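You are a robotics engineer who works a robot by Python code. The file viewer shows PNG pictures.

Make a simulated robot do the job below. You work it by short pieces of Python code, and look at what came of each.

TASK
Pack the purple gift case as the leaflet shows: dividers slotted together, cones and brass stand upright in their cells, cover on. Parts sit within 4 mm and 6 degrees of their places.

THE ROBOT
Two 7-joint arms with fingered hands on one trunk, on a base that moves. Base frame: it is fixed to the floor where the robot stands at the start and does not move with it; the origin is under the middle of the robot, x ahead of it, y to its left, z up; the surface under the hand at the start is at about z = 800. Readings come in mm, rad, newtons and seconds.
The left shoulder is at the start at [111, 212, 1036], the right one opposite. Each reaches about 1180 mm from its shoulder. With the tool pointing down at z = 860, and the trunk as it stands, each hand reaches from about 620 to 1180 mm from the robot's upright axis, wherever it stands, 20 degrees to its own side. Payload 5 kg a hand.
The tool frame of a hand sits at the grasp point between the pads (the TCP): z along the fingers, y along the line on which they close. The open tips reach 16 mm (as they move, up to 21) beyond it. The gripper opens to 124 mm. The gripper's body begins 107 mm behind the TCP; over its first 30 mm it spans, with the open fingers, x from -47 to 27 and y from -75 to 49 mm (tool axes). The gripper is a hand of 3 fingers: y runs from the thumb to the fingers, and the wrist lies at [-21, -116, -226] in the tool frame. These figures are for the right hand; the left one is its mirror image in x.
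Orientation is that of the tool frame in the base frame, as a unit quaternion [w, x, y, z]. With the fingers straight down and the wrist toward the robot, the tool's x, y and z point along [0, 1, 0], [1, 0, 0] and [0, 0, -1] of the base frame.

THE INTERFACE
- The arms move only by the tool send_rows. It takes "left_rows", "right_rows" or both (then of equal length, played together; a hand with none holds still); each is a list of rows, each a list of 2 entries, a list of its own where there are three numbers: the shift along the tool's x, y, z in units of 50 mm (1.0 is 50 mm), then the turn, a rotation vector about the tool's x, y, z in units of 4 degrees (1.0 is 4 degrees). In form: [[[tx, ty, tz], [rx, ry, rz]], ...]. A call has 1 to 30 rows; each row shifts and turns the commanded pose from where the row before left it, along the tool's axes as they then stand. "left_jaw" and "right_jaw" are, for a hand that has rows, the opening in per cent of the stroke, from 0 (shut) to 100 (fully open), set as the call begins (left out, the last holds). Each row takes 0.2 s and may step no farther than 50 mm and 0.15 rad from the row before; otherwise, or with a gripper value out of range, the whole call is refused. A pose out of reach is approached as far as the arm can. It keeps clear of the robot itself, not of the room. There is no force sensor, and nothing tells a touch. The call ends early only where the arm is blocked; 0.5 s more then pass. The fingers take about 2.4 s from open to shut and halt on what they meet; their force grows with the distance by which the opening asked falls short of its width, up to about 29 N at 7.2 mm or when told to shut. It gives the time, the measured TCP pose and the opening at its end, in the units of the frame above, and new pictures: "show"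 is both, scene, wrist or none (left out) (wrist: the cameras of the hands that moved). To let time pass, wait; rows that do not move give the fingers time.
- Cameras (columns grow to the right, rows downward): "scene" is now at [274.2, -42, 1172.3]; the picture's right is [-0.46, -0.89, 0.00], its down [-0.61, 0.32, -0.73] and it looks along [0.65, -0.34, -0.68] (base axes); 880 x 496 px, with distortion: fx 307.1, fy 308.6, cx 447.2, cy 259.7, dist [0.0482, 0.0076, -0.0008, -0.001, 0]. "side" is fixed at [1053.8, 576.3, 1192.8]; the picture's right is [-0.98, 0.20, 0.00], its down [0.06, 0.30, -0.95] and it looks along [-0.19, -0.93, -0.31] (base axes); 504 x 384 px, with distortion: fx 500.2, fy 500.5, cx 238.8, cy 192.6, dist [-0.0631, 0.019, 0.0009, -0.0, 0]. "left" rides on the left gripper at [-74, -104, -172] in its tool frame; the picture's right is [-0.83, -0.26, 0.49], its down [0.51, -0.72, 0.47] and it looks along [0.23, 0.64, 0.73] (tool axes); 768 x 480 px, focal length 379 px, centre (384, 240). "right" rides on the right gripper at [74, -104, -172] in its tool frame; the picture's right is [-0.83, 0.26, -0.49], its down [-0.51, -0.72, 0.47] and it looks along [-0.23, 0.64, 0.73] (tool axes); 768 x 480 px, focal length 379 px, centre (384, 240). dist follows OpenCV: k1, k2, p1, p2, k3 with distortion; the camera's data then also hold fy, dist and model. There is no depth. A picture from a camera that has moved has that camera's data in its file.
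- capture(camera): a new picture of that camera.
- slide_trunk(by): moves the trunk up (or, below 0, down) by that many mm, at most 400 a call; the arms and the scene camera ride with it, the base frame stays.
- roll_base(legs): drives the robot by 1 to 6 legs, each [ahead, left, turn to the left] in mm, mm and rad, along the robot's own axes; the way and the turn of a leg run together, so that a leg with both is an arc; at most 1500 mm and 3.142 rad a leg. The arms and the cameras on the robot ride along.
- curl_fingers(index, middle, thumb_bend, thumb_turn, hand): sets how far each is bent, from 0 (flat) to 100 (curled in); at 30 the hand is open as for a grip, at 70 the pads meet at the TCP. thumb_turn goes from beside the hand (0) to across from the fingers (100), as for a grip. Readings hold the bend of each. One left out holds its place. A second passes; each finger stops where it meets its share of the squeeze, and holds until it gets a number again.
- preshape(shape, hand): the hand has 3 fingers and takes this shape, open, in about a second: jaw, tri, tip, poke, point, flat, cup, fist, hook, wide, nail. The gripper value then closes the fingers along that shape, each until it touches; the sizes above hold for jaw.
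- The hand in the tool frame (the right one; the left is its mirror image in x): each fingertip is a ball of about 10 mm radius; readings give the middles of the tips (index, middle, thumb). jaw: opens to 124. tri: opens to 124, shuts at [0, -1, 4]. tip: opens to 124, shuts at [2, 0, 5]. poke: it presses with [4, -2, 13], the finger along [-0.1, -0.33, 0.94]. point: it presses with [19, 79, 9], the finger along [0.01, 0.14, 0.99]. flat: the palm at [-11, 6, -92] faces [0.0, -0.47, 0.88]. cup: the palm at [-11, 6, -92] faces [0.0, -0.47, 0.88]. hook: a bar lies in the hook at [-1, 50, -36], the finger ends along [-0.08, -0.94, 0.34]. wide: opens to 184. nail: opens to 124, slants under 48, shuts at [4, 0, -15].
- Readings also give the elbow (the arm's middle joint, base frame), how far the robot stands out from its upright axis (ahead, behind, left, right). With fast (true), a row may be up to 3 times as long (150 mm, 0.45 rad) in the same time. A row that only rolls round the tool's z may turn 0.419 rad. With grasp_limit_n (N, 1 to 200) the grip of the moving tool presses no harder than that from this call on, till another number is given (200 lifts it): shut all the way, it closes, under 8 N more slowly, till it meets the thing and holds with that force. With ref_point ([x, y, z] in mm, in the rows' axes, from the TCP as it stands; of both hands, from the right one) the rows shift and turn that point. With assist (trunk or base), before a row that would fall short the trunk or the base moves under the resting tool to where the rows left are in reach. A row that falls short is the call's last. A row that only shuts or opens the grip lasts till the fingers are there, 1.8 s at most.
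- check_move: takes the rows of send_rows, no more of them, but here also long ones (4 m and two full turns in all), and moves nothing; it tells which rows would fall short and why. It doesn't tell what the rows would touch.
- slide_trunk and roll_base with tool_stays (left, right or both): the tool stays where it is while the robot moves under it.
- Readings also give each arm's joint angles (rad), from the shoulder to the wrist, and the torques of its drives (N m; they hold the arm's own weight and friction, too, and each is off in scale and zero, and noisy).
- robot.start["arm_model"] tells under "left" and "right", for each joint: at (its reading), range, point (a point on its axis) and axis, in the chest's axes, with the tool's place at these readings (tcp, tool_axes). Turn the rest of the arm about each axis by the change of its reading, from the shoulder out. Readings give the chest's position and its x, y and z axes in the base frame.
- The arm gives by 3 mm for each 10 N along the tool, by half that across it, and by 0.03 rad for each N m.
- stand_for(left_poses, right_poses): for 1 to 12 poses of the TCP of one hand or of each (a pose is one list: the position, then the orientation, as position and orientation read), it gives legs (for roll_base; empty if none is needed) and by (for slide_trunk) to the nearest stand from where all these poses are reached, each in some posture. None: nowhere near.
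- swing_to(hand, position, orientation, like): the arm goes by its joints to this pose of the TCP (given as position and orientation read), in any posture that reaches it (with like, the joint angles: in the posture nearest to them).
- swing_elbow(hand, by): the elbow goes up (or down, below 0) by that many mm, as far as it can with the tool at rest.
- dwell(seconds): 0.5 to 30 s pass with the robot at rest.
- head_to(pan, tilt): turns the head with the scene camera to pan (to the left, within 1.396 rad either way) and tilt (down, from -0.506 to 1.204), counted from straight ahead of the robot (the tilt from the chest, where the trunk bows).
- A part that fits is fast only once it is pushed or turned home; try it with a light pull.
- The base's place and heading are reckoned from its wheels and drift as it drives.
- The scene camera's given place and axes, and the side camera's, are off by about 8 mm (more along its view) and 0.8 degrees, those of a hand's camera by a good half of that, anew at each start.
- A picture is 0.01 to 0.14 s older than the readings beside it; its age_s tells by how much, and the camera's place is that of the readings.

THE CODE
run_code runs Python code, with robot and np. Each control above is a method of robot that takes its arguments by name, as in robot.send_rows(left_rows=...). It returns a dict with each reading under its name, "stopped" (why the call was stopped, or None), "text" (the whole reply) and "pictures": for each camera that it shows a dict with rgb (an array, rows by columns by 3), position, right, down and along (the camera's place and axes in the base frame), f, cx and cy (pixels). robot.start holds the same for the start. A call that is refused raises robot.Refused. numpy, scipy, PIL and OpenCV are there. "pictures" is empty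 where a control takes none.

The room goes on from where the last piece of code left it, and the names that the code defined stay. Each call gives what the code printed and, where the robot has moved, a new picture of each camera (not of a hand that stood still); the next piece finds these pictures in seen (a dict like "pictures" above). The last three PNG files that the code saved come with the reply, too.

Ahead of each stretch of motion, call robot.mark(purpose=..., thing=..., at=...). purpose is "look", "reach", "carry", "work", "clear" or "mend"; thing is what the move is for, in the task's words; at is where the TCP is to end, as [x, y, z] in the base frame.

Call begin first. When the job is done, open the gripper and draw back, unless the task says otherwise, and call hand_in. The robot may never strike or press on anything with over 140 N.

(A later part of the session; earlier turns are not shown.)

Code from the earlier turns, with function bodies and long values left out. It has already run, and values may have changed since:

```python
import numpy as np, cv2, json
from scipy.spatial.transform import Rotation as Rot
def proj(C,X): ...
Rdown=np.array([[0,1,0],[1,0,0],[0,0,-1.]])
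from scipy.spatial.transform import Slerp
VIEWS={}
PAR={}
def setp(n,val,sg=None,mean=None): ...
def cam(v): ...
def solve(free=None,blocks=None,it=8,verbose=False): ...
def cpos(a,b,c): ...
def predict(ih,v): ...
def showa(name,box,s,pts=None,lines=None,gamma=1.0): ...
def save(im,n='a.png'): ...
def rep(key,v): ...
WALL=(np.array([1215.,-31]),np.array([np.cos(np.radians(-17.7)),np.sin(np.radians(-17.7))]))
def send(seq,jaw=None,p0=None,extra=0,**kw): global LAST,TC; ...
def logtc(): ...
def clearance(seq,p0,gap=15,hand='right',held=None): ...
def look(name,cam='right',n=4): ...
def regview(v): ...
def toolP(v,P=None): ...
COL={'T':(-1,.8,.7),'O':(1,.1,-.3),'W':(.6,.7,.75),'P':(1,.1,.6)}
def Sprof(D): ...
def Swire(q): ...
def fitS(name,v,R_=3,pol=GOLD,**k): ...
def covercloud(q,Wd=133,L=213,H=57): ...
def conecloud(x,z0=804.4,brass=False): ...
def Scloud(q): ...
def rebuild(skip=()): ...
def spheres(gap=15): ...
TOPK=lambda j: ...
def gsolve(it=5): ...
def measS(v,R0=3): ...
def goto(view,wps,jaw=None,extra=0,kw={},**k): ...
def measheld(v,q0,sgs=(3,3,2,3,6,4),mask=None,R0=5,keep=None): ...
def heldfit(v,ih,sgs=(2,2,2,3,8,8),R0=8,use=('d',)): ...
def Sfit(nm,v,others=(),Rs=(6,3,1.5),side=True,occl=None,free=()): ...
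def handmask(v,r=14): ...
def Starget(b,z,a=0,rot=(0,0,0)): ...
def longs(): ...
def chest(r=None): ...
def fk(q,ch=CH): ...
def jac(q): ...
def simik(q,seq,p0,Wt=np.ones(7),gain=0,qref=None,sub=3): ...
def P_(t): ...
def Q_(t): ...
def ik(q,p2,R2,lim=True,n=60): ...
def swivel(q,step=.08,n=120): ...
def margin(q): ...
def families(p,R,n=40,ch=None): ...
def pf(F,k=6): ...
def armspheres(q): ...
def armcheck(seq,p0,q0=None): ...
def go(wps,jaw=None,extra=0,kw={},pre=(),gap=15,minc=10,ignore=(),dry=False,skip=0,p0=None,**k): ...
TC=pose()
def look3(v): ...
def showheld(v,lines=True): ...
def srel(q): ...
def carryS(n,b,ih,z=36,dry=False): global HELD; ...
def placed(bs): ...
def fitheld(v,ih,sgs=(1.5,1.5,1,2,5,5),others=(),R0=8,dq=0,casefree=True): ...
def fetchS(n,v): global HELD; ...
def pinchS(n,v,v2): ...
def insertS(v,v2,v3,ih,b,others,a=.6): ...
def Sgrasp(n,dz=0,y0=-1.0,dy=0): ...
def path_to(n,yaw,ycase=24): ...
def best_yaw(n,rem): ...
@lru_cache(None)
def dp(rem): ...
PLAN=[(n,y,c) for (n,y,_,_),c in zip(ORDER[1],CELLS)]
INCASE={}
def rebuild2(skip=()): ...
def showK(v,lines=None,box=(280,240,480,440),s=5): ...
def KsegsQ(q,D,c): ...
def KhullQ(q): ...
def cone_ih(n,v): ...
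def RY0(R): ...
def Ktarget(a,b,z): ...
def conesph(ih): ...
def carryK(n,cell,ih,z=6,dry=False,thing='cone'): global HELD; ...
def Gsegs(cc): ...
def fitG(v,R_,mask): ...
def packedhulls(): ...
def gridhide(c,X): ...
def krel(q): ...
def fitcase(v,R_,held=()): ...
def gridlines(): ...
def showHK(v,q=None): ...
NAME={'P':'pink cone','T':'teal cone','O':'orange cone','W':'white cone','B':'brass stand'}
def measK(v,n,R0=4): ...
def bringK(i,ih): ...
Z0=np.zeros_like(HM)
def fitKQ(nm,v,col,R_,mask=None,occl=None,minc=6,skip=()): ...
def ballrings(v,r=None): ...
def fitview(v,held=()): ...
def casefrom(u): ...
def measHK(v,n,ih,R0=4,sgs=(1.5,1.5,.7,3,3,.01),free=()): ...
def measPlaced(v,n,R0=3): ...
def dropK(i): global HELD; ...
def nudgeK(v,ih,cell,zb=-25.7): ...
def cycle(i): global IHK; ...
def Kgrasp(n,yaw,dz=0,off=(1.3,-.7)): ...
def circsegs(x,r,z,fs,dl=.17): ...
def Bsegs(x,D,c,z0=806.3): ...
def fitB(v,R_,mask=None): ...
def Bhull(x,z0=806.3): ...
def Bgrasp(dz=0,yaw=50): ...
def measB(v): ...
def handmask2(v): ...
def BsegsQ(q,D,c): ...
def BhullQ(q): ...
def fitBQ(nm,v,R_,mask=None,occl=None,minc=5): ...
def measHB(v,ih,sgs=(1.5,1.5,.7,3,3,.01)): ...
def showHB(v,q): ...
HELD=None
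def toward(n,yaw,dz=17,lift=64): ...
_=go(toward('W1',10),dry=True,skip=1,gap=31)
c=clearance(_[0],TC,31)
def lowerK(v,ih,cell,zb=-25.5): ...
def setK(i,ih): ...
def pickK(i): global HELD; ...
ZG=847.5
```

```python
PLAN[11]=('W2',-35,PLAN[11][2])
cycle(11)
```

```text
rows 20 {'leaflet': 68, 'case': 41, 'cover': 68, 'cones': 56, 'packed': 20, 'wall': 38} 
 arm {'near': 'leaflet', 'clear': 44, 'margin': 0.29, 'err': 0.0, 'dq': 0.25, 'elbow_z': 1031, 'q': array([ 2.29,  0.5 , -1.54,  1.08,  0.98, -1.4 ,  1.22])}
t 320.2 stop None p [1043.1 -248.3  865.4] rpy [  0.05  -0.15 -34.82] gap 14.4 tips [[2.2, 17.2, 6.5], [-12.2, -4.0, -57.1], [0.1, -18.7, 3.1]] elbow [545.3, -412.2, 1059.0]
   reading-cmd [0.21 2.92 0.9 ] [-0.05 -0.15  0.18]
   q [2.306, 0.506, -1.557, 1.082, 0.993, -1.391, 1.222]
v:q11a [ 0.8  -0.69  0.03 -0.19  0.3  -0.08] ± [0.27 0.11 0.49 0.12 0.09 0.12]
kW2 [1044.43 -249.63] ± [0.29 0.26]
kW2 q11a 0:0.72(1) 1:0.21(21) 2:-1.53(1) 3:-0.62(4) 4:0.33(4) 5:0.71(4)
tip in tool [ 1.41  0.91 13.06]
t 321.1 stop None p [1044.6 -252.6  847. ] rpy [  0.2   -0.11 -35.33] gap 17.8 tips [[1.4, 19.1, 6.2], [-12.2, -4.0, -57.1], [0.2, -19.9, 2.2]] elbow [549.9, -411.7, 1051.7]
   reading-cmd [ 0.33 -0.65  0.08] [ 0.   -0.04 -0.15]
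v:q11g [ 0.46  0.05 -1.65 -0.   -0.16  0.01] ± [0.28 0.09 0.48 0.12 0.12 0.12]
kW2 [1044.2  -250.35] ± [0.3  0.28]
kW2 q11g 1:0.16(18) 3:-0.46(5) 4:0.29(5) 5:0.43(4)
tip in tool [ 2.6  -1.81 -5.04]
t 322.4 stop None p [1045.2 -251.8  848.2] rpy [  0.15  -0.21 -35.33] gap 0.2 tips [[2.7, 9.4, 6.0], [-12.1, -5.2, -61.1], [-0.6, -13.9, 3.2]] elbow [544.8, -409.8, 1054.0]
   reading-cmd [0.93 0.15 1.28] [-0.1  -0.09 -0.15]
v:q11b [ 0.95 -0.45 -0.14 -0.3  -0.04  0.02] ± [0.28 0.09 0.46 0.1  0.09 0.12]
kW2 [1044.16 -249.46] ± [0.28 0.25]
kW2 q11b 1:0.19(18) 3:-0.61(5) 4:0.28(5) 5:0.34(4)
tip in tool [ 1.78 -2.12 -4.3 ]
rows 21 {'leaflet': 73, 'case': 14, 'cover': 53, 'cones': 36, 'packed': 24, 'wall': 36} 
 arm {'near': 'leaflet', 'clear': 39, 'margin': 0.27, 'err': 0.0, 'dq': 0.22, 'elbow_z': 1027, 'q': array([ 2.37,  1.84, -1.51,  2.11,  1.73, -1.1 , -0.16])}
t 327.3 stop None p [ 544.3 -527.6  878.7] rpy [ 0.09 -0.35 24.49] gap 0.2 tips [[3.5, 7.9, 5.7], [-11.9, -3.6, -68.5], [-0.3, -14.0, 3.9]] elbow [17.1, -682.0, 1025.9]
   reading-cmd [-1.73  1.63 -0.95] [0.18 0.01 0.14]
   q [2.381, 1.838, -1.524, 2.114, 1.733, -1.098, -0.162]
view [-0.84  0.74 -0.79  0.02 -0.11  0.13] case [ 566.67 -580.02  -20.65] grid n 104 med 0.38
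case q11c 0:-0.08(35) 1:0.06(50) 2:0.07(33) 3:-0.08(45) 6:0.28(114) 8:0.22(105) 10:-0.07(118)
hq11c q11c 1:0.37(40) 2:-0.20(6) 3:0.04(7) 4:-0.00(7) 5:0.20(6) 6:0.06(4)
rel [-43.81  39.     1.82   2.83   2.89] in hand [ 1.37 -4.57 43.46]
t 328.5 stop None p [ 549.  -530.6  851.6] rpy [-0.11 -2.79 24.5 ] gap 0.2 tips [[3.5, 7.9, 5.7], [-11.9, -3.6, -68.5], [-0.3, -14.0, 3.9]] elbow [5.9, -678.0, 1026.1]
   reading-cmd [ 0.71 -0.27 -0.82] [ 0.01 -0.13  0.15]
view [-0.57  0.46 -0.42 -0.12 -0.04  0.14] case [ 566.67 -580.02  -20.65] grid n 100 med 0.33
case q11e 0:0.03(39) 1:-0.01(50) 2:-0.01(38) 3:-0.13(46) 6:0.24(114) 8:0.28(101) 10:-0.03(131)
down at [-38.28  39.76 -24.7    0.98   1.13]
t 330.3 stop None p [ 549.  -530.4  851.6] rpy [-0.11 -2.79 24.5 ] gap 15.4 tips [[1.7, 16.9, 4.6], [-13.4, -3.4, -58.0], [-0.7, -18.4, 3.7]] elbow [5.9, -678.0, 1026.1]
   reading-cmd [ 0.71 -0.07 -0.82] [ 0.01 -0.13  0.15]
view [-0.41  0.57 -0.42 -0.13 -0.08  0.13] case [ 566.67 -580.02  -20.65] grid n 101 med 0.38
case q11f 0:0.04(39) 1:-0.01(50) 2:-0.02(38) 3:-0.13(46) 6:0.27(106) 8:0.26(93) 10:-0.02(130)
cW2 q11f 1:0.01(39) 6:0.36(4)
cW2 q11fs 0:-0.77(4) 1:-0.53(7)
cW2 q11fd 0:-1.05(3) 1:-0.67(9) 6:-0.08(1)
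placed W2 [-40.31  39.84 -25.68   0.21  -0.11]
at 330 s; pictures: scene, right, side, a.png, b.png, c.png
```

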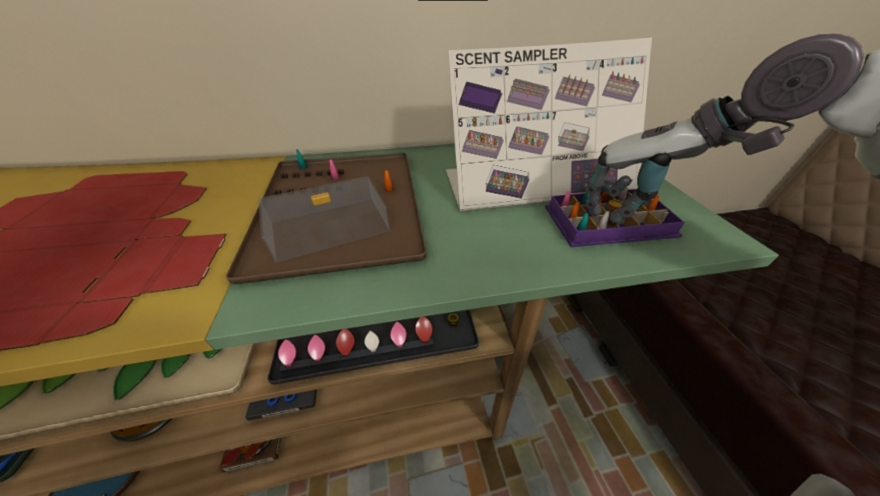

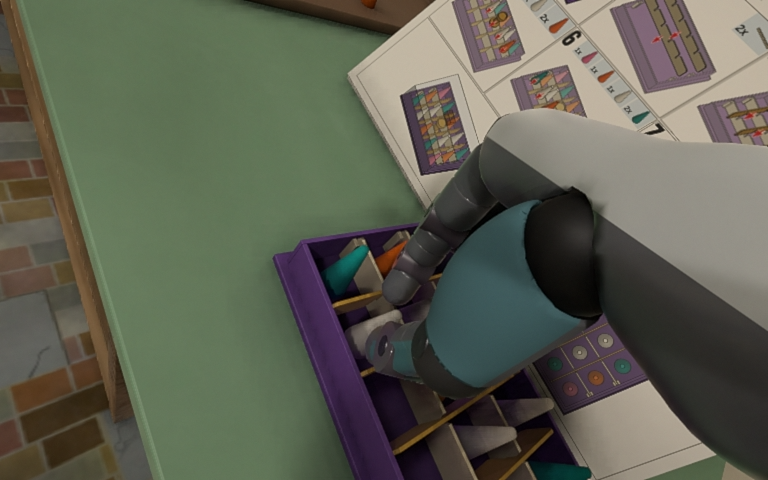

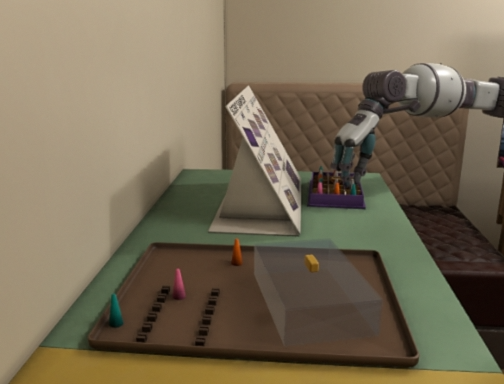

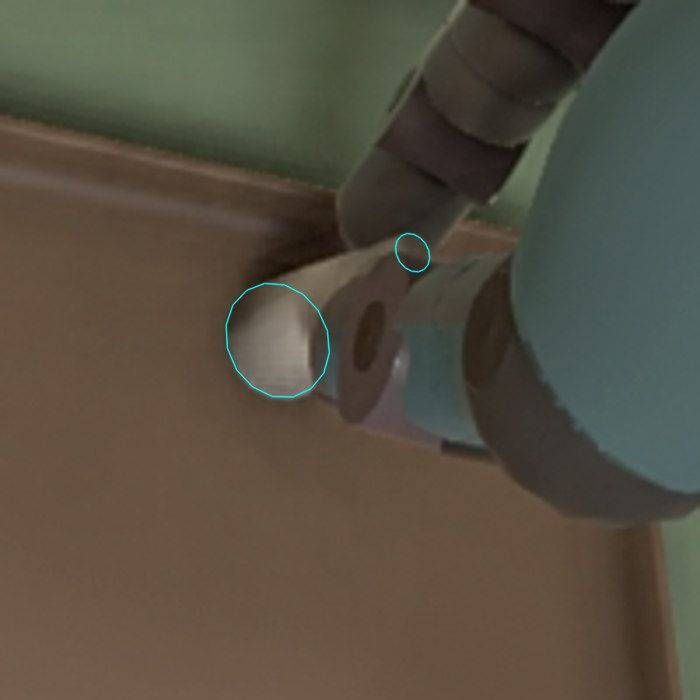

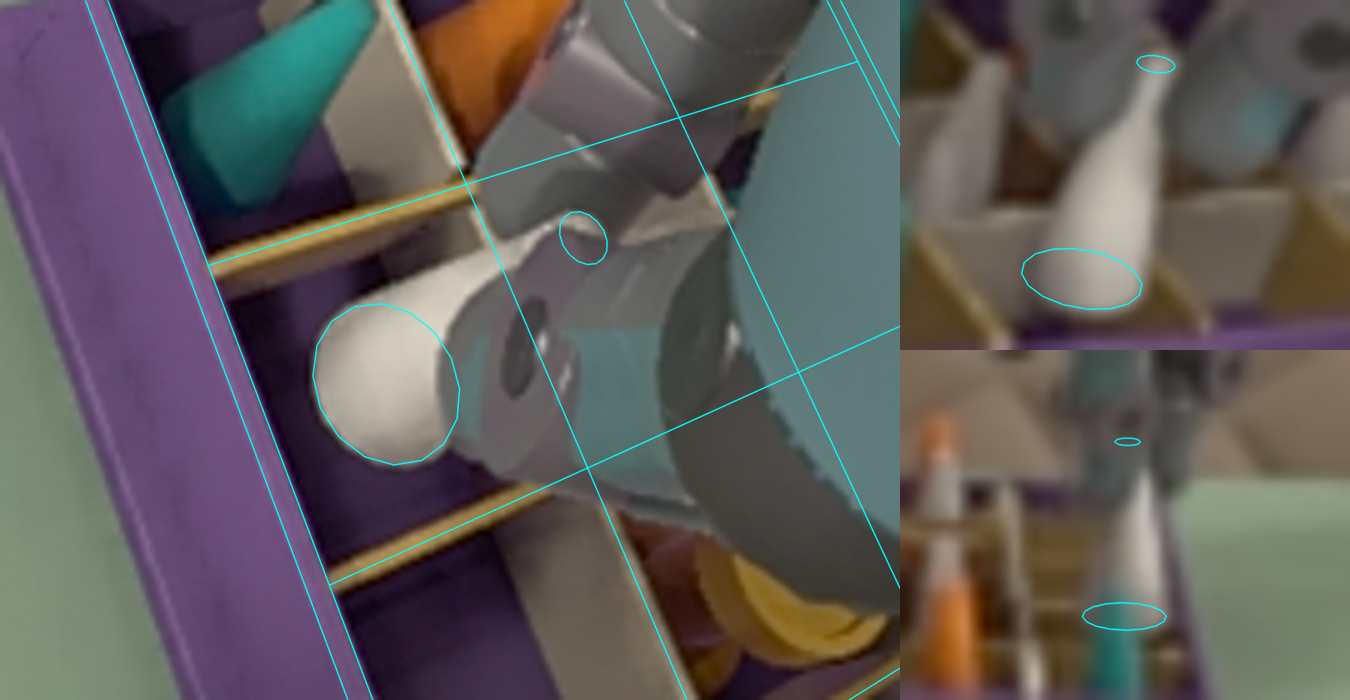

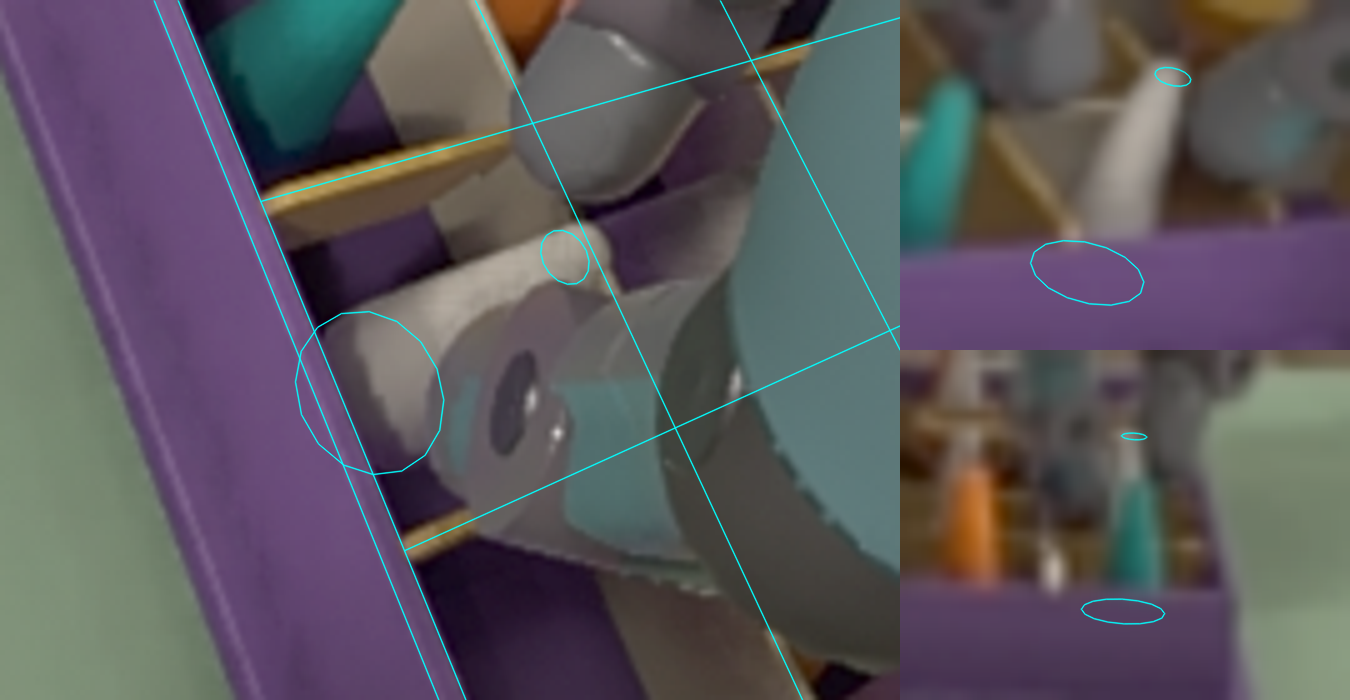

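```python
v='q11f'; nm='cW2'; setp(nm,np.r_[cpos(-37.8,40,-26),0,0,0],(3,3,.3,.2,.2,.01))
for R_ in (2,1.5,1.5):
    fitKQ(nm,v,COL['W'],R_,occl=gridhide,mask=Z0,skip=(0,)); solve(free=[nm],blocks=lambda k:k==(nm,v))
rep(nm,v); print(krel(PAR[nm]))
for n in ('T2',):
    nm2='tmp'; setp(nm2,PAR['c'+n],(3,3,.3,.2,.2,.01))
    for R_ in (3,1.5):
        fitKQ(nm2,v,COL[n[0]],R_,occl=gridhide,mask=Z0); solve(free=[nm2],blocks=lambda k:k==(nm2,v))
    print(n,krel(PAR[nm2]))
save(showa(v,(280,225,460,405),6,lines=KhullQ(PAR[nm])+KhullQ(PAR['tmp'])+gridlines(),gamma=.7),'a.png')
```

```text
cW2 q11f 1:0.05(39) 5:0.80(1) 6:0.07(4)
[-37.03  39.95 -25.89   0.15  -0.11]
T2 [-41.2   79.81 -25.92  -0.07  -0.03]
at 330 s; pictures: a.png
```

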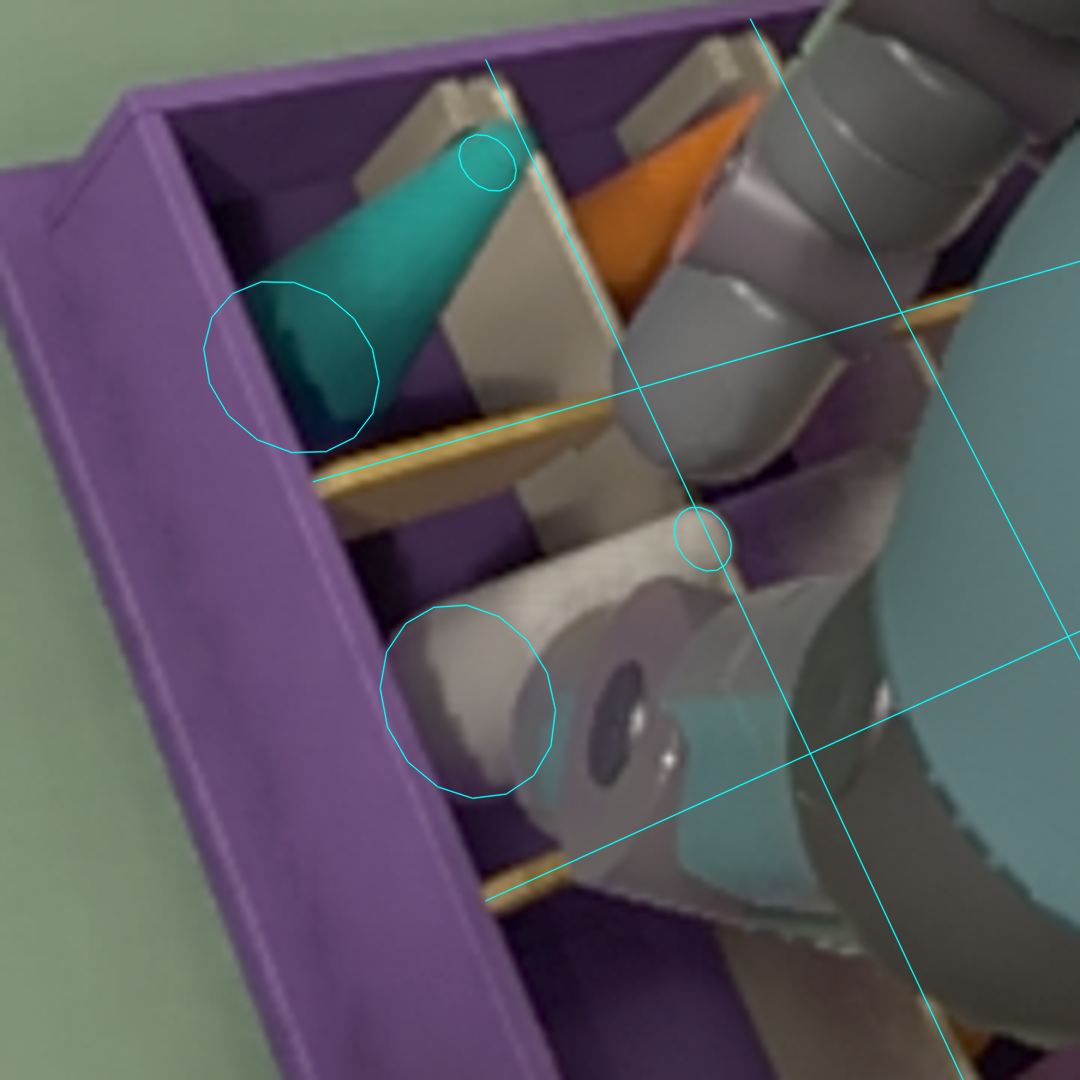

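```python
look('w1d','side',24); VIEWS['w1d']['with']='q11f'; regview('w1d'); PAR['v:w1d']=PAR['v:q11fd'].copy()
look('w1s','scene',24); VIEWS['w1s']['with']='q11f'; regview('w1s'); PAR['v:w1s']=PAR['v:q11fs'].copy()
def ax(a,b): return [cpos(a,b,0),cpos(a,b,19.6)]
rows=[]
for u in ('w1d','w1s'):
    c=proj(cam(u),cpos(-25,45,10)); bx=(int(c[0]-24),int(c[1]-16),int(c[0]+20),int(c[1]+16))
    ln=[KhullQ(np.r_[cpos(-37,40,-26),0,0,0])[1],ax(-37,40),ax(-38.3,80.6),ax(.4,79.7),ax(.9,40.4)]
    rows.append(np.hstack([showa(u,bx,15,gamma=.7),showa(u,bx,15,gamma=.7,lines=ln+ballrings(u))]))
save(np.vstack(rows),'a.png')
```

```text
at 330 s; pictures: a.png
```

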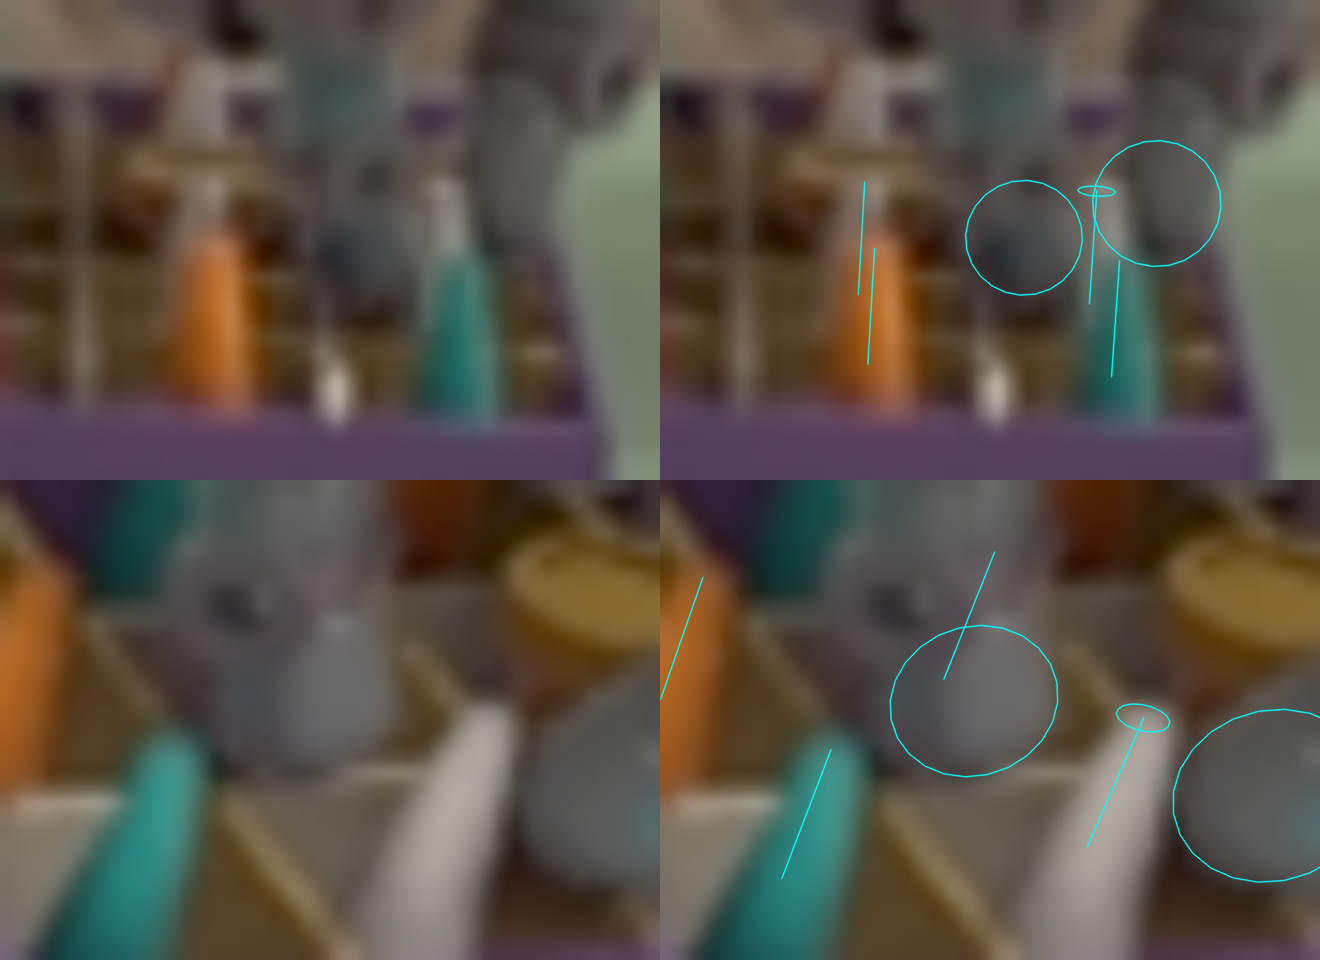

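```python
ZG=847.2
def setK(i,ih):
    n,yaw,cell=PLAN[i]; v=f'q{i}'; aim=(cell[0]-.6,cell[1])
    lowerK(v+'c',ih,aim)
    look3(v+'e'); m,k=fitview(v+'e',[KhullQ(predict(ih,v+'e'))])
    e=krel(predict(ih,v+'e')); print('down at',e); d=np.hypot(*(e[:2]-aim))
    if m>.85 or d>4 or e[2]>-22:
        save(showHK(v+'e',predict(ih,v+'e')),'c.png'); raise AssertionError((m,k,e))
    if d>1.8 or e[2]>-23.5: nudgeK(v+'e',ih,aim,zb=-25.2)
    dropK(i)
cycle(12)
```

```text
rows 17 {'leaflet': 75, 'case': 46, 'cover': 39, 'cones': 113, 'packed': 24, 'wall': 173} 
 arm {'near': 'leaflet', 'clear': 80, 'margin': 0.35, 'err': 0.0, 'dq': 0.14, 'elbow_z': 1025, 'q': array([ 2.29,  0.85, -1.53,  1.63,  1.22, -1.12,  0.68])}
t 334.2 stop None p [ 898.8 -222.1  864.5] rpy [ 0.09  0.07 10.23] gap 15.0 tips [[1.7, 16.9, 4.6], [-12.9, -3.9, -57.4], [0.0, -17.9, 2.8]] elbow [451.6, -548.6, 1055.4]
   reading-cmd [-0.85  1.13  0.3 ] [0.07 0.09 0.23]
   q [2.299, 0.855, -1.534, 1.634, 1.222, -1.121, 0.681]
v:q12a [ 0.4  -0.98  1.29  0.27 -0.14 -0.13] ± [0.4  0.27 0.35 0.11 0.12 0.12]
kO4 [ 898.75 -222.66] ± [0.31 0.29]
kO4 q12a 1:0.17(18) 2:-1.09(4) 3:0.09(4) 4:0.39(4) 5:-0.13(4)
tip in tool [-0.13  0.88 13.21]
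t 335.1 stop None p [ 901.7 -224.9  847.3] rpy [ 0.09  0.07 10.14] gap 18.2 tips [[2.3, 19.0, 4.7], [-12.9, -3.9, -57.4], [0.1, -20.4, 4.5]] elbow [449.6, -548.5, 1050.3]
   reading-cmd [ 0.3  -0.58  1.19] [0.32 0.09 0.16]
v:q12g [-0.47 -1.13  0.1   0.18 -0.06  0.03] ± [0.39 0.26 0.33 0.11 0.13 0.12]
kO4 [ 898.55 -223.17] ± [0.32 0.29]
kO4 q12g 1:0.28(17) 2:-1.13(4) 3:0.12(5) 4:0.18(5) 5:-0.07(4)
tip in tool [ 1.78 -1.29 -4.98]
t 336.4 stop None p [ 901.7 -224.7  847.2] rpy [ 0.09  0.07 10.23] gap 5.5 tips [[1.8, 10.5, 5.0], [-13.0, -6.2, -60.5], [-0.3, -12.7, 3.4]] elbow [449.6, -548.5, 1050.3]
   reading-cmd [ 0.3  -0.38  1.09] [0.32 0.09 0.25]
v:q12b [-0.47 -1.21  0.01  0.22 -0.12  0.04] ± [0.39 0.26 0.34 0.11 0.13 0.12]
kO4 [ 898.32 -222.38] ± [0.32 0.29]
kO4 q12b 1:0.39(18) 2:-1.13(2) 3:-0.05(5) 4:0.34(5) 5:0.13(4)
tip in tool [ 2.57 -1.4  -5.16]
rows 18 {'leaflet': 74, 'case': 14, 'cover': 39, 'cones': 110, 'packed': 16, 'wall': 171} 
 arm {'near': 'leaflet', 'clear': 74, 'margin': 0.34, 'err': 0.0, 'dq': 0.12, 'elbow_z': 1023, 'q': array([ 2.38,  1.88, -1.52,  2.05,  1.79, -1.12, -0.27])}
t 340.7 stop None p [ 531.2 -566.9  878.9] rpy [ 0.6  -0.3  24.49] gap 5.4 tips [[1.8, 10.5, 5.0], [-13.3, -4.5, -67.9], [-0.3, -12.7, 3.4]] elbow [0.9, -679.6, 1023.9]
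   reading-cmd [-0.37  0.75  0.18] [ 0.34 -0.12  0.14]
   q [2.402, 1.876, -1.545, 2.053, 1.785, -1.122, -0.269]
view [-0.19  1.61 -0.32 -0.11 -0.09 -0.16] case [ 566.67 -580.02  -20.65] grid n 122 med 0.61
case q12c 0:0.10(20) 1:0.02(65) 2:-0.03(13) 3:-0.10(63) 6:0.17(128) 7:-0.13(39) 8:0.20(112) 9:0.16(41) 10:-0.04(138)
hq12c q12c 1:0.08(39) 2:-0.00(7) 3:0.04(7) 4:0.04(7) 5:0.15(6) 6:-0.02(4)
rel [-41.32   1.82   5.24   1.59   0.92] in hand [ 2.24 -1.54 41.02]
t 342.0 stop None p [ 530.7 -569.4  848.1] rpy [ 0.23 -1.21 24.49] gap 5.4 tips [[1.8, 10.5, 5.0], [-13.3, -4.5, -67.9], [-0.3, -12.7, 3.4]] elbow [-6.0, -674.5, 1023.1]
   reading-cmd [-0.1   0.34 -0.92] [ 0.23 -0.07  0.14]
view [ 0.84  1.84 -0.84 -0.18 -0.01 -0.1 ] case [ 566.67 -580.02  -20.64] grid n 101 med 0.84
case q12e 0:-0.05(19) 1:-0.00(67) 2:-0.26(17) 3:-0.10(65) 6:0.17(118) 7:-0.13(44) 8:0.18(105) 9:0.15(46) 10:0.04(154)
down at [-41.1   -0.43 -24.89   0.76   0.6 ]
t 343.5 stop None p [ 530.8 -569.4  847.9] rpy [ 0.23 -1.21 24.49] gap 14.8 tips [[3.0, 16.8, 4.9], [-12.5, -5.7, -61.1], [-0.1, -17.2, 3.0]] elbow [-6.0, -674.5, 1023.1]
   reading-cmd [-0.    0.34 -1.12] [ 0.23 -0.07  0.14]
view [ 0.56  1.94 -1.1  -0.18 -0.04 -0.08] case [ 566.67 -580.02  -20.64] grid n 97 med 0.83
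case q12f 0:0.03(17) 1:-0.01(67) 2:-0.27(18) 3:-0.08(65) 6:0.17(116) 7:-0.17(45) 8:0.23(105) 9:0.14(46) 10:0.04(154)
cO4 q12f 1:-0.00(38) 6:0.21(4)
cO4 q12fs 0:0.11(4) 1:-1.37(2)
cO4 q12fd 0:0.04(2) 1:-1.53(8) 6:-0.46(1)
placed O4 [-40.46  -0.09 -25.28   0.18   0.03]
at 344 s; pictures: scene, right, side, a.png, b.png, c.png
```

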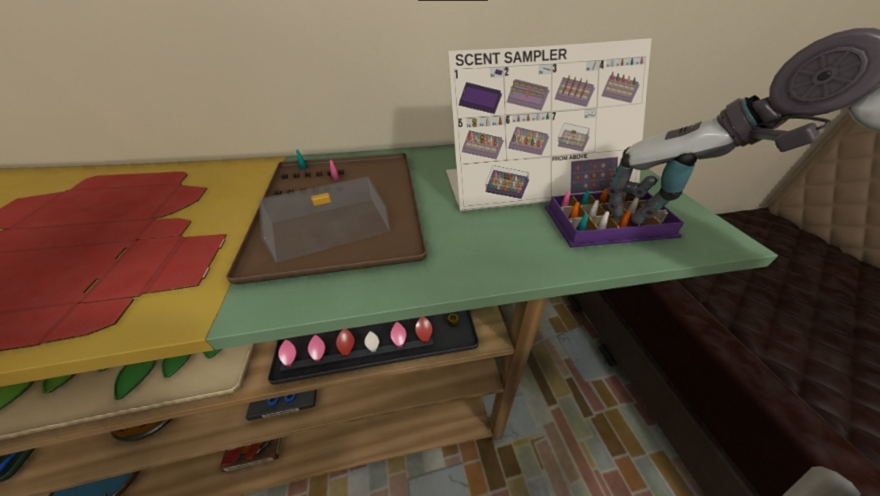

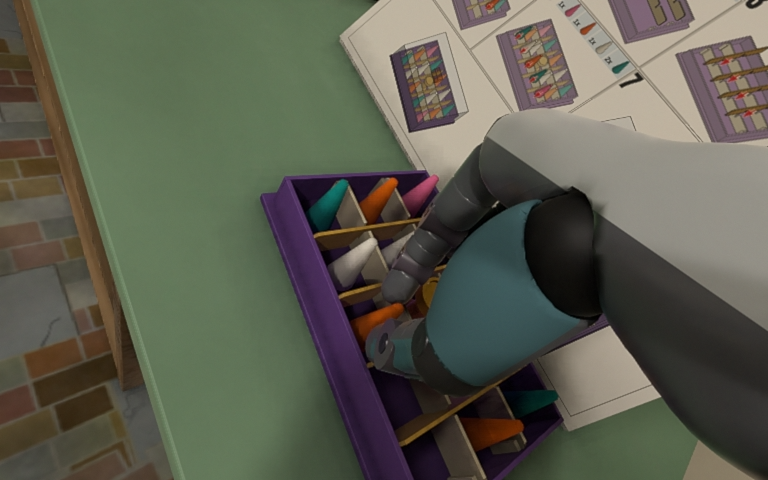

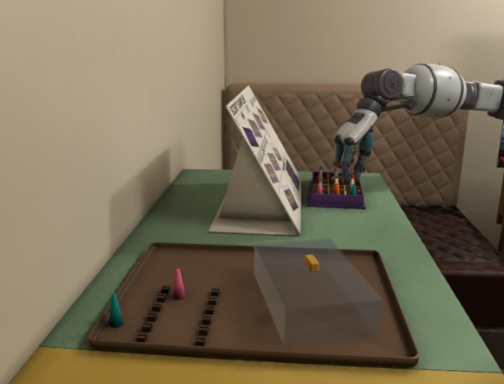

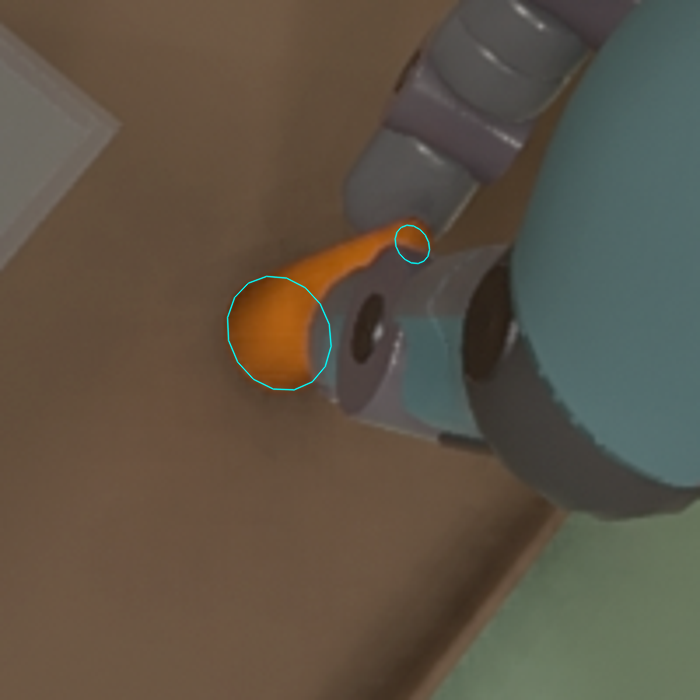

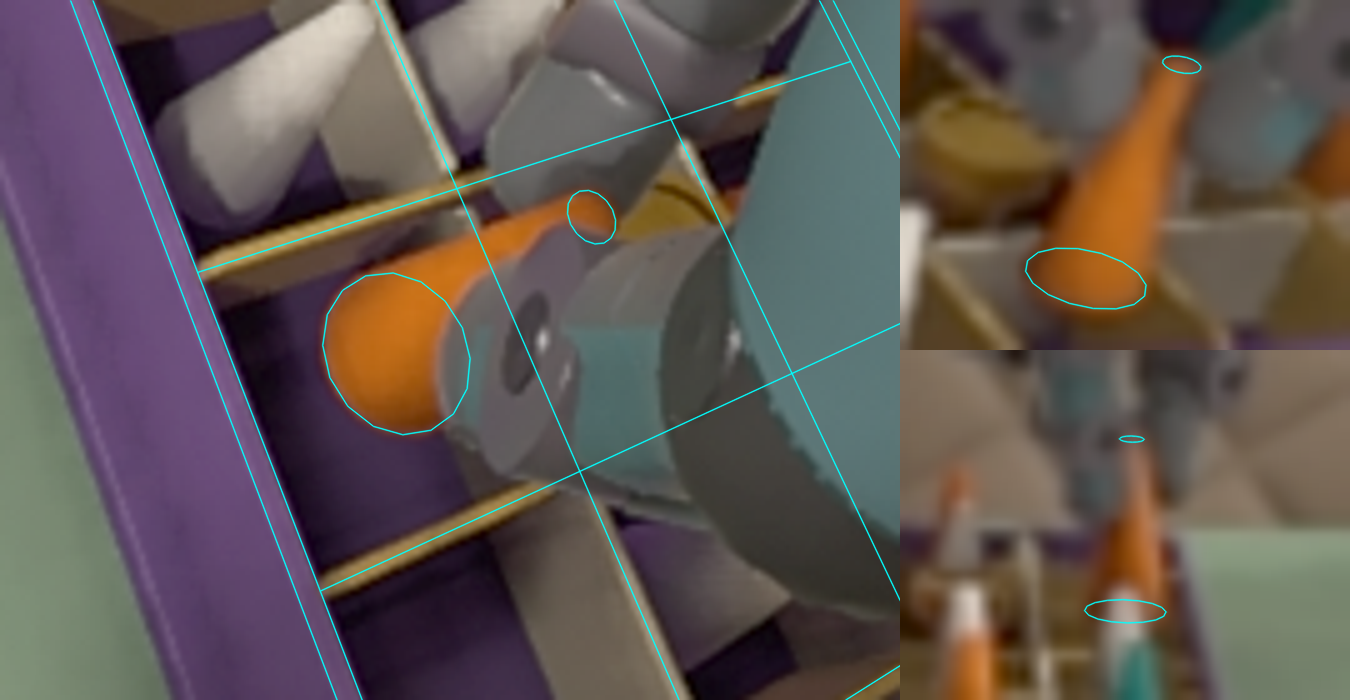

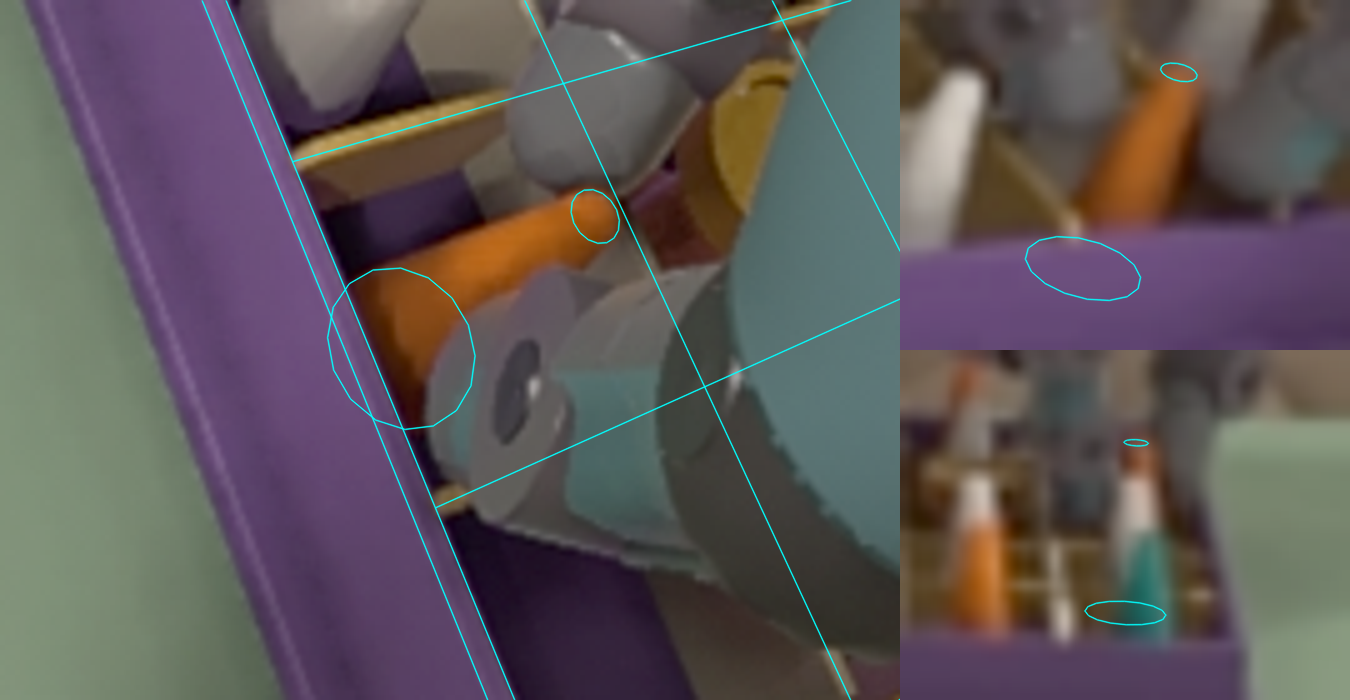

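```python
PLAN[13]=('T1',15,PLAN[13][2])
def setK(i,ih):
    n,yaw,cell=PLAN[i]; v=f'q{i}'; aim=(cell[0]-.6,cell[1])
    lowerK(v+'c',ih,aim)
    look3(v+'e'); m,k=fitview(v+'e',[KhullQ(predict(ih,v+'e'))])
    e=krel(predict(ih,v+'e')); print('down at',e); d=np.hypot(*(e[:2]-aim))
    if m>1.15 or d>4 or e[2]>-22:
        save(showHK(v+'e',predict(ih,v+'e')),'c.png'); raise AssertionError((m,k,e))
    if d>1.8 or e[2]>-23.5: nudgeK(v+'e',ih,aim,zb=-25.2)
    dropK(i)
rebuild2(skip=('T1',)); _=go(toward('T1',15)+[Kgrasp('T1',15)],dry=True,skip=2,gap=18)
assert _[1][3]>.4
cycle(13)
```

```text
rows 24 {'leaflet': 78, 'case': 44, 'cover': 52, 'cones': 52, 'packed': 24, 'wall': 24} 
 arm {'near': 'leaflet', 'clear': 94, 'margin': 0.36, 'err': 0.0, 'dq': 0.26, 'elbow_z': 1017, 'q': array([ 2.27,  0.2 , -1.51,  0.64,  1.4 , -0.99,  0.21])}
rows 24 {'leaflet': 78, 'case': 43, 'cover': 52, 'cones': 52, 'packed': 23, 'wall': 24} 
 arm {'near': 'leaflet', 'clear': 94, 'margin': 0.36, 'err': 0.0, 'dq': 0.24, 'elbow_z': 1017, 'q': array([ 2.28,  0.19, -1.5 ,  0.63,  1.41, -1.01,  0.2 ])}
t 348.8 stop None p [1108.5  -61.7  866.1] rpy [ 0.39 -0.13 15.27] gap 14.9 tips [[3.0, 16.8, 4.9], [-13.1, -4.9, -56.9], [0.0, -17.4, 4.9]] elbow [587.0, -268.3, 1055.1]
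   reading-cmd [1.15 2.91 1.9 ] [ 0.41 -0.03  0.27]
   q [2.276, 0.188, -1.466, 0.623, 1.386, -1.021, 0.195]
v:q13a [ 0.62 -0.11  0.36  0.07 -0.02 -0.01] ± [0.49 0.48 0.5  0.14 0.15 0.15]
kT1 [1106.91  -62.67] ± [0.53 0.49]
kT1 q13a 0:-0.36(2) 1:-0.06(16) 2:-0.41(4) 3:0.21(4) 4:0.31(4) 5:-0.88(4)
tip in tool [-0.57 -0.4  14.75]
t 350.1 stop None p [1108.5  -64.7  844.5] rpy [-0.09 -0.07 14.95] gap 19.1 tips [[1.9, 18.5, 5.0], [-13.4, -5.1, -55.7], [0.0, -19.6, 3.6]] elbow [587.7, -270.3, 1042.0]
   reading-cmd [ 0.36  1.58 -0.2 ] [ 0.17 -0.02  0.1 ]
v:q13g [-0.37  0.29 -0.38  0.03  0.    0.01] ± [0.49 0.48 0.51 0.14 0.15 0.15]
kT1 [1107.5   -63.23] ± [0.53 0.49]
kT1 q13g 1:-0.18(16) 2:-0.07(4) 3:0.10(5) 4:-0.01(5) 5:-1.12(3)
tip in tool [ 1.84 -0.59 -6.6 ]
t 351.4 stop None p [1108.7  -64.5  844.5] rpy [-0.02 -0.16 14.95] gap 7.0 tips [[3.1, 12.8, 5.3], [-11.8, -5.0, -61.7], [0.8, -13.0, 2.5]] elbow [587.8, -266.4, 1044.1]
   reading-cmd [ 0.56  1.78 -0.2 ] [ 0.26 -0.09  0.1 ]
v:q13b [-0.16 -0.08 -0.16  0.09 -0.03  0.  ] ± [0.49 0.48 0.51 0.14 0.15 0.15]
kT1 [1107.57  -62.44] ± [0.53 0.49]
kT1 q13b 1:-0.08(17) 2:-0.36(4) 3:0.31(5) 4:0.07(5) 5:-0.69(4)
tip in tool [ 2.85 -0.58 -6.37]
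rows 25 {'leaflet': 74, 'case': 14, 'cover': 31, 'cones': 34, 'packed': 23, 'wall': 23} 
 arm {'near': 'leaflet', 'clear': 94, 'margin': 0.35, 'err': 0.0, 'dq': 0.26, 'elbow_z': 1021, 'q': array([ 2.38,  1.91, -1.51,  2.  ,  1.83, -1.14, -0.37])}
t 356.9 stop None p [ 516.8 -604.3  877.2] rpy [-0.1  -0.06 24.34] gap 0.0 tips [[2.0, 7.5, 5.3], [-12.0, -4.5, -69.2], [-0.2, -7.7, 3.8]] elbow [-15.2, -676.9, 1017.7]
   reading-cmd [-0.04  1.41 -0.29] [-0.06 -0.01 -0.02]
   q [2.41, 1.913, -1.541, 1.998, 1.817, -1.152, -0.365]
view [ 0.17  1.73  0.38 -0.1  -0.17 -0.03] case [ 566.67 -580.02  -20.64] grid n 92 med 0.15
case q13c 0:-0.10(18) 1:0.10(65) 2:0.02(17) 3:-0.14(56) 6:0.20(129) 8:0.24(109) 9:0.02(46) 10:-0.03(156)
rel [-40.16 -37.73   4.83  -0.76  -0.39] in hand [ 2.81  0.24 39.11]
t 358.2 stop None p [ 515.4 -607.2  846.9] rpy [ 0.35  0.09 24.34] gap 0.0 tips [[2.0, 7.5, 5.3], [-12.0, -4.5, -69.2], [-0.2, -7.7, 3.8]] elbow [-20.1, -674.0, 1016.2]
   reading-cmd [-0.53  0.26 -1.23] [ 0.36 -0.24 -0.02]
view [-0.48  2.07  0.77 -0.06 -0.14  0.02] case [ 566.67 -580.02  -20.64] grid n 89 med 0.18
case q13e 0:0.20(21) 1:0.09(61) 2:0.13(16) 3:-0.15(52) 6:0.20(117) 8:0.30(97) 9:0.05(39) 10:-0.00(168)
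down at [-40.59 -40.68 -24.09  -0.24  -0.43]
t 359.4 stop None p [ 515.5 -607.2  847.3] rpy [ 0.35  0.09 24.34] gap 15.2 tips [[3.1, 16.8, 5.7], [-12.3, -4.4, -57.2], [-0.6, -17.7, 2.9]] elbow [-20.1, -674.0, 1016.2]
   reading-cmd [-0.43  0.26 -0.83] [ 0.36 -0.24 -0.02]
view [-0.49  2.05  0.5  -0.11 -0.12 -0.02] case [ 566.67 -580.02  -20.64] grid n 90 med 0.32
case q13f 0:0.28(20) 1:0.09(63) 2:0.12(16) 3:-0.14(52) 6:0.17(117) 8:0.31(96) 9:0.05(38) 10:-0.02(168)
Traceback (most recent call last):
  File "code153", line 10, in setK
    dropK(i)
    ~~~~~^^^
  File "code126", line 24, in dropK
    q=measPlaced(v+'f',n); save(showHK(v+'f',q),'c.png')
  File "code126", line 16, in measPlaced
    solve(free=[nm])
    ~~~~~^^^^^^^^^^^
  File "code13", line 53, in solve
    if np.abs(dx).max()<0.01: break
       ~~~~~~~~~~~~~~^^
ValueError: zero-size array to reduction operation maximum which has no identity
at 359 s; pictures: scene, right, side, a.png, b.png
```

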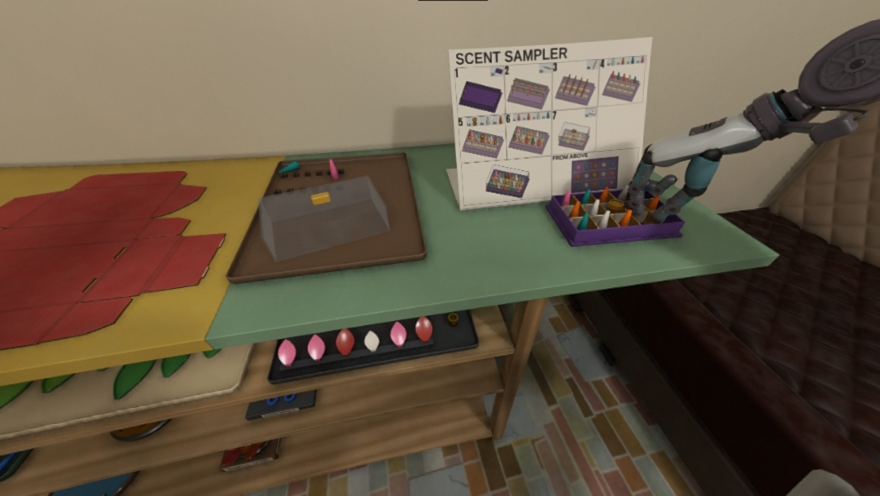

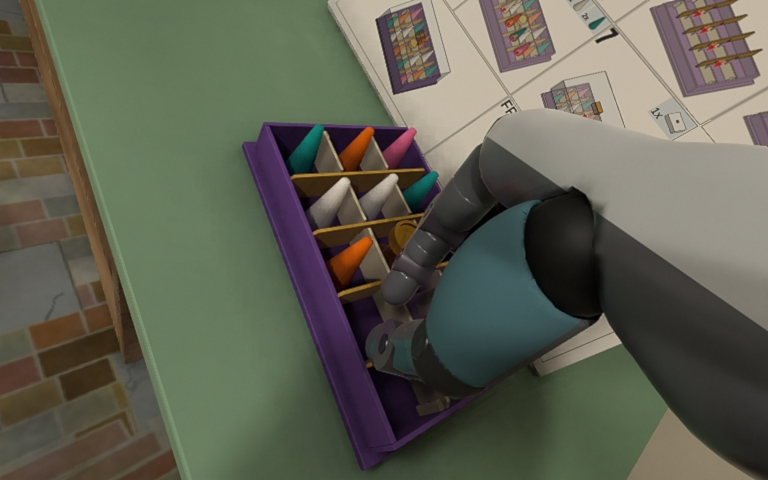

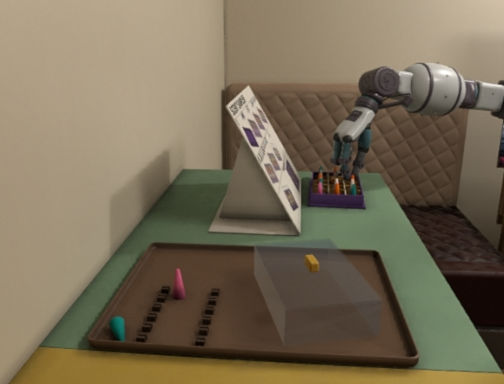

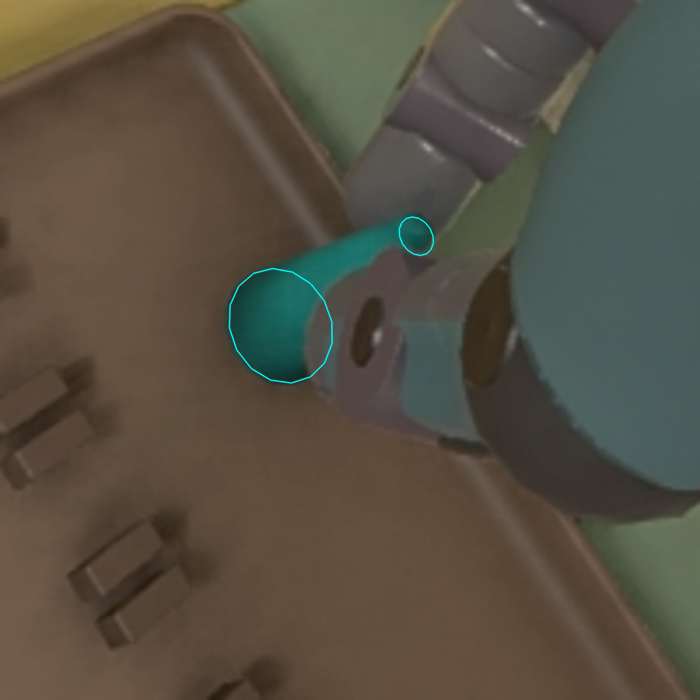

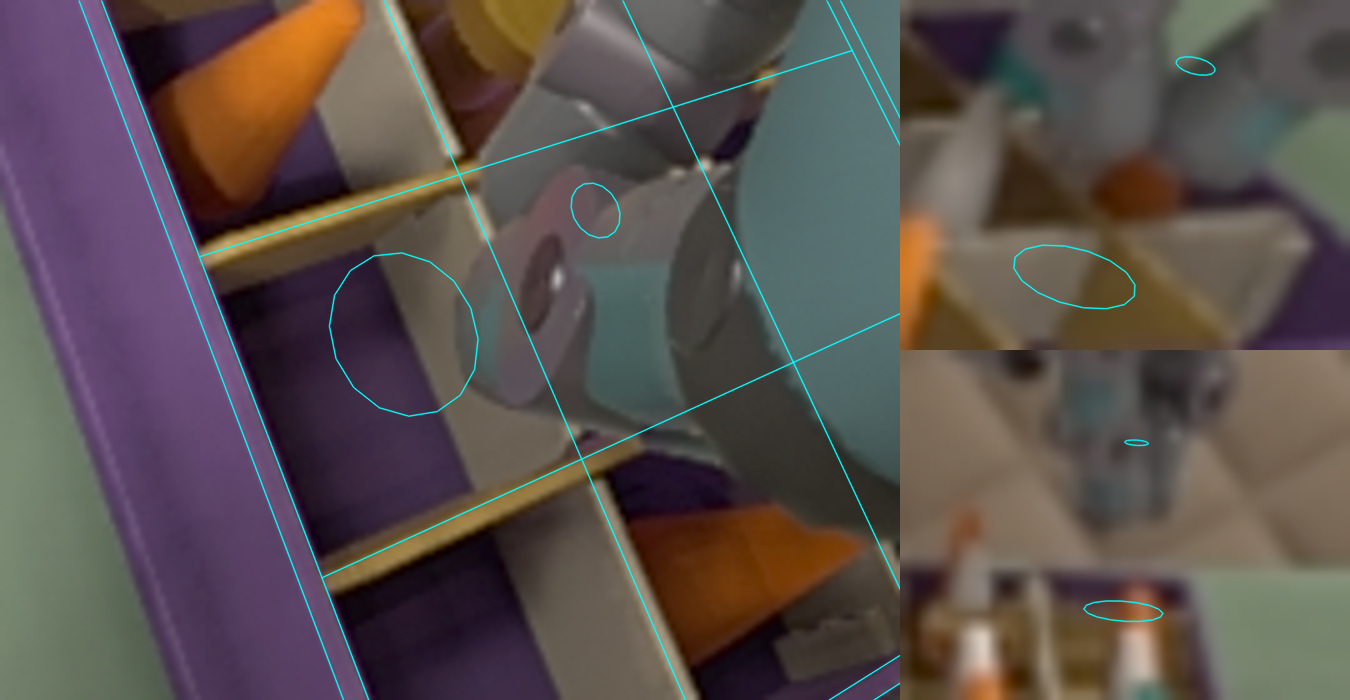

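```python
INCASE.pop('T1',None); HELD=None
look('u0s','scene',24); look('u0d','side',24)
a=showa('u0s',(265,145,345,200),12,gamma=.7); b=showa('u0d',(85,290,185,360),9.6,gamma=.7)
save(np.vstack([a[:,:960],b[:,:960]]),'a.png')
save(showa('q13a',(150,180,480,420),3.5,gamma=.6),'b.png')
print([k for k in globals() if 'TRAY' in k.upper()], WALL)
```

```text
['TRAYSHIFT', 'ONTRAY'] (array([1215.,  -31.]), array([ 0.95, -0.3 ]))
at 359 s; pictures: a.png, b.png
```

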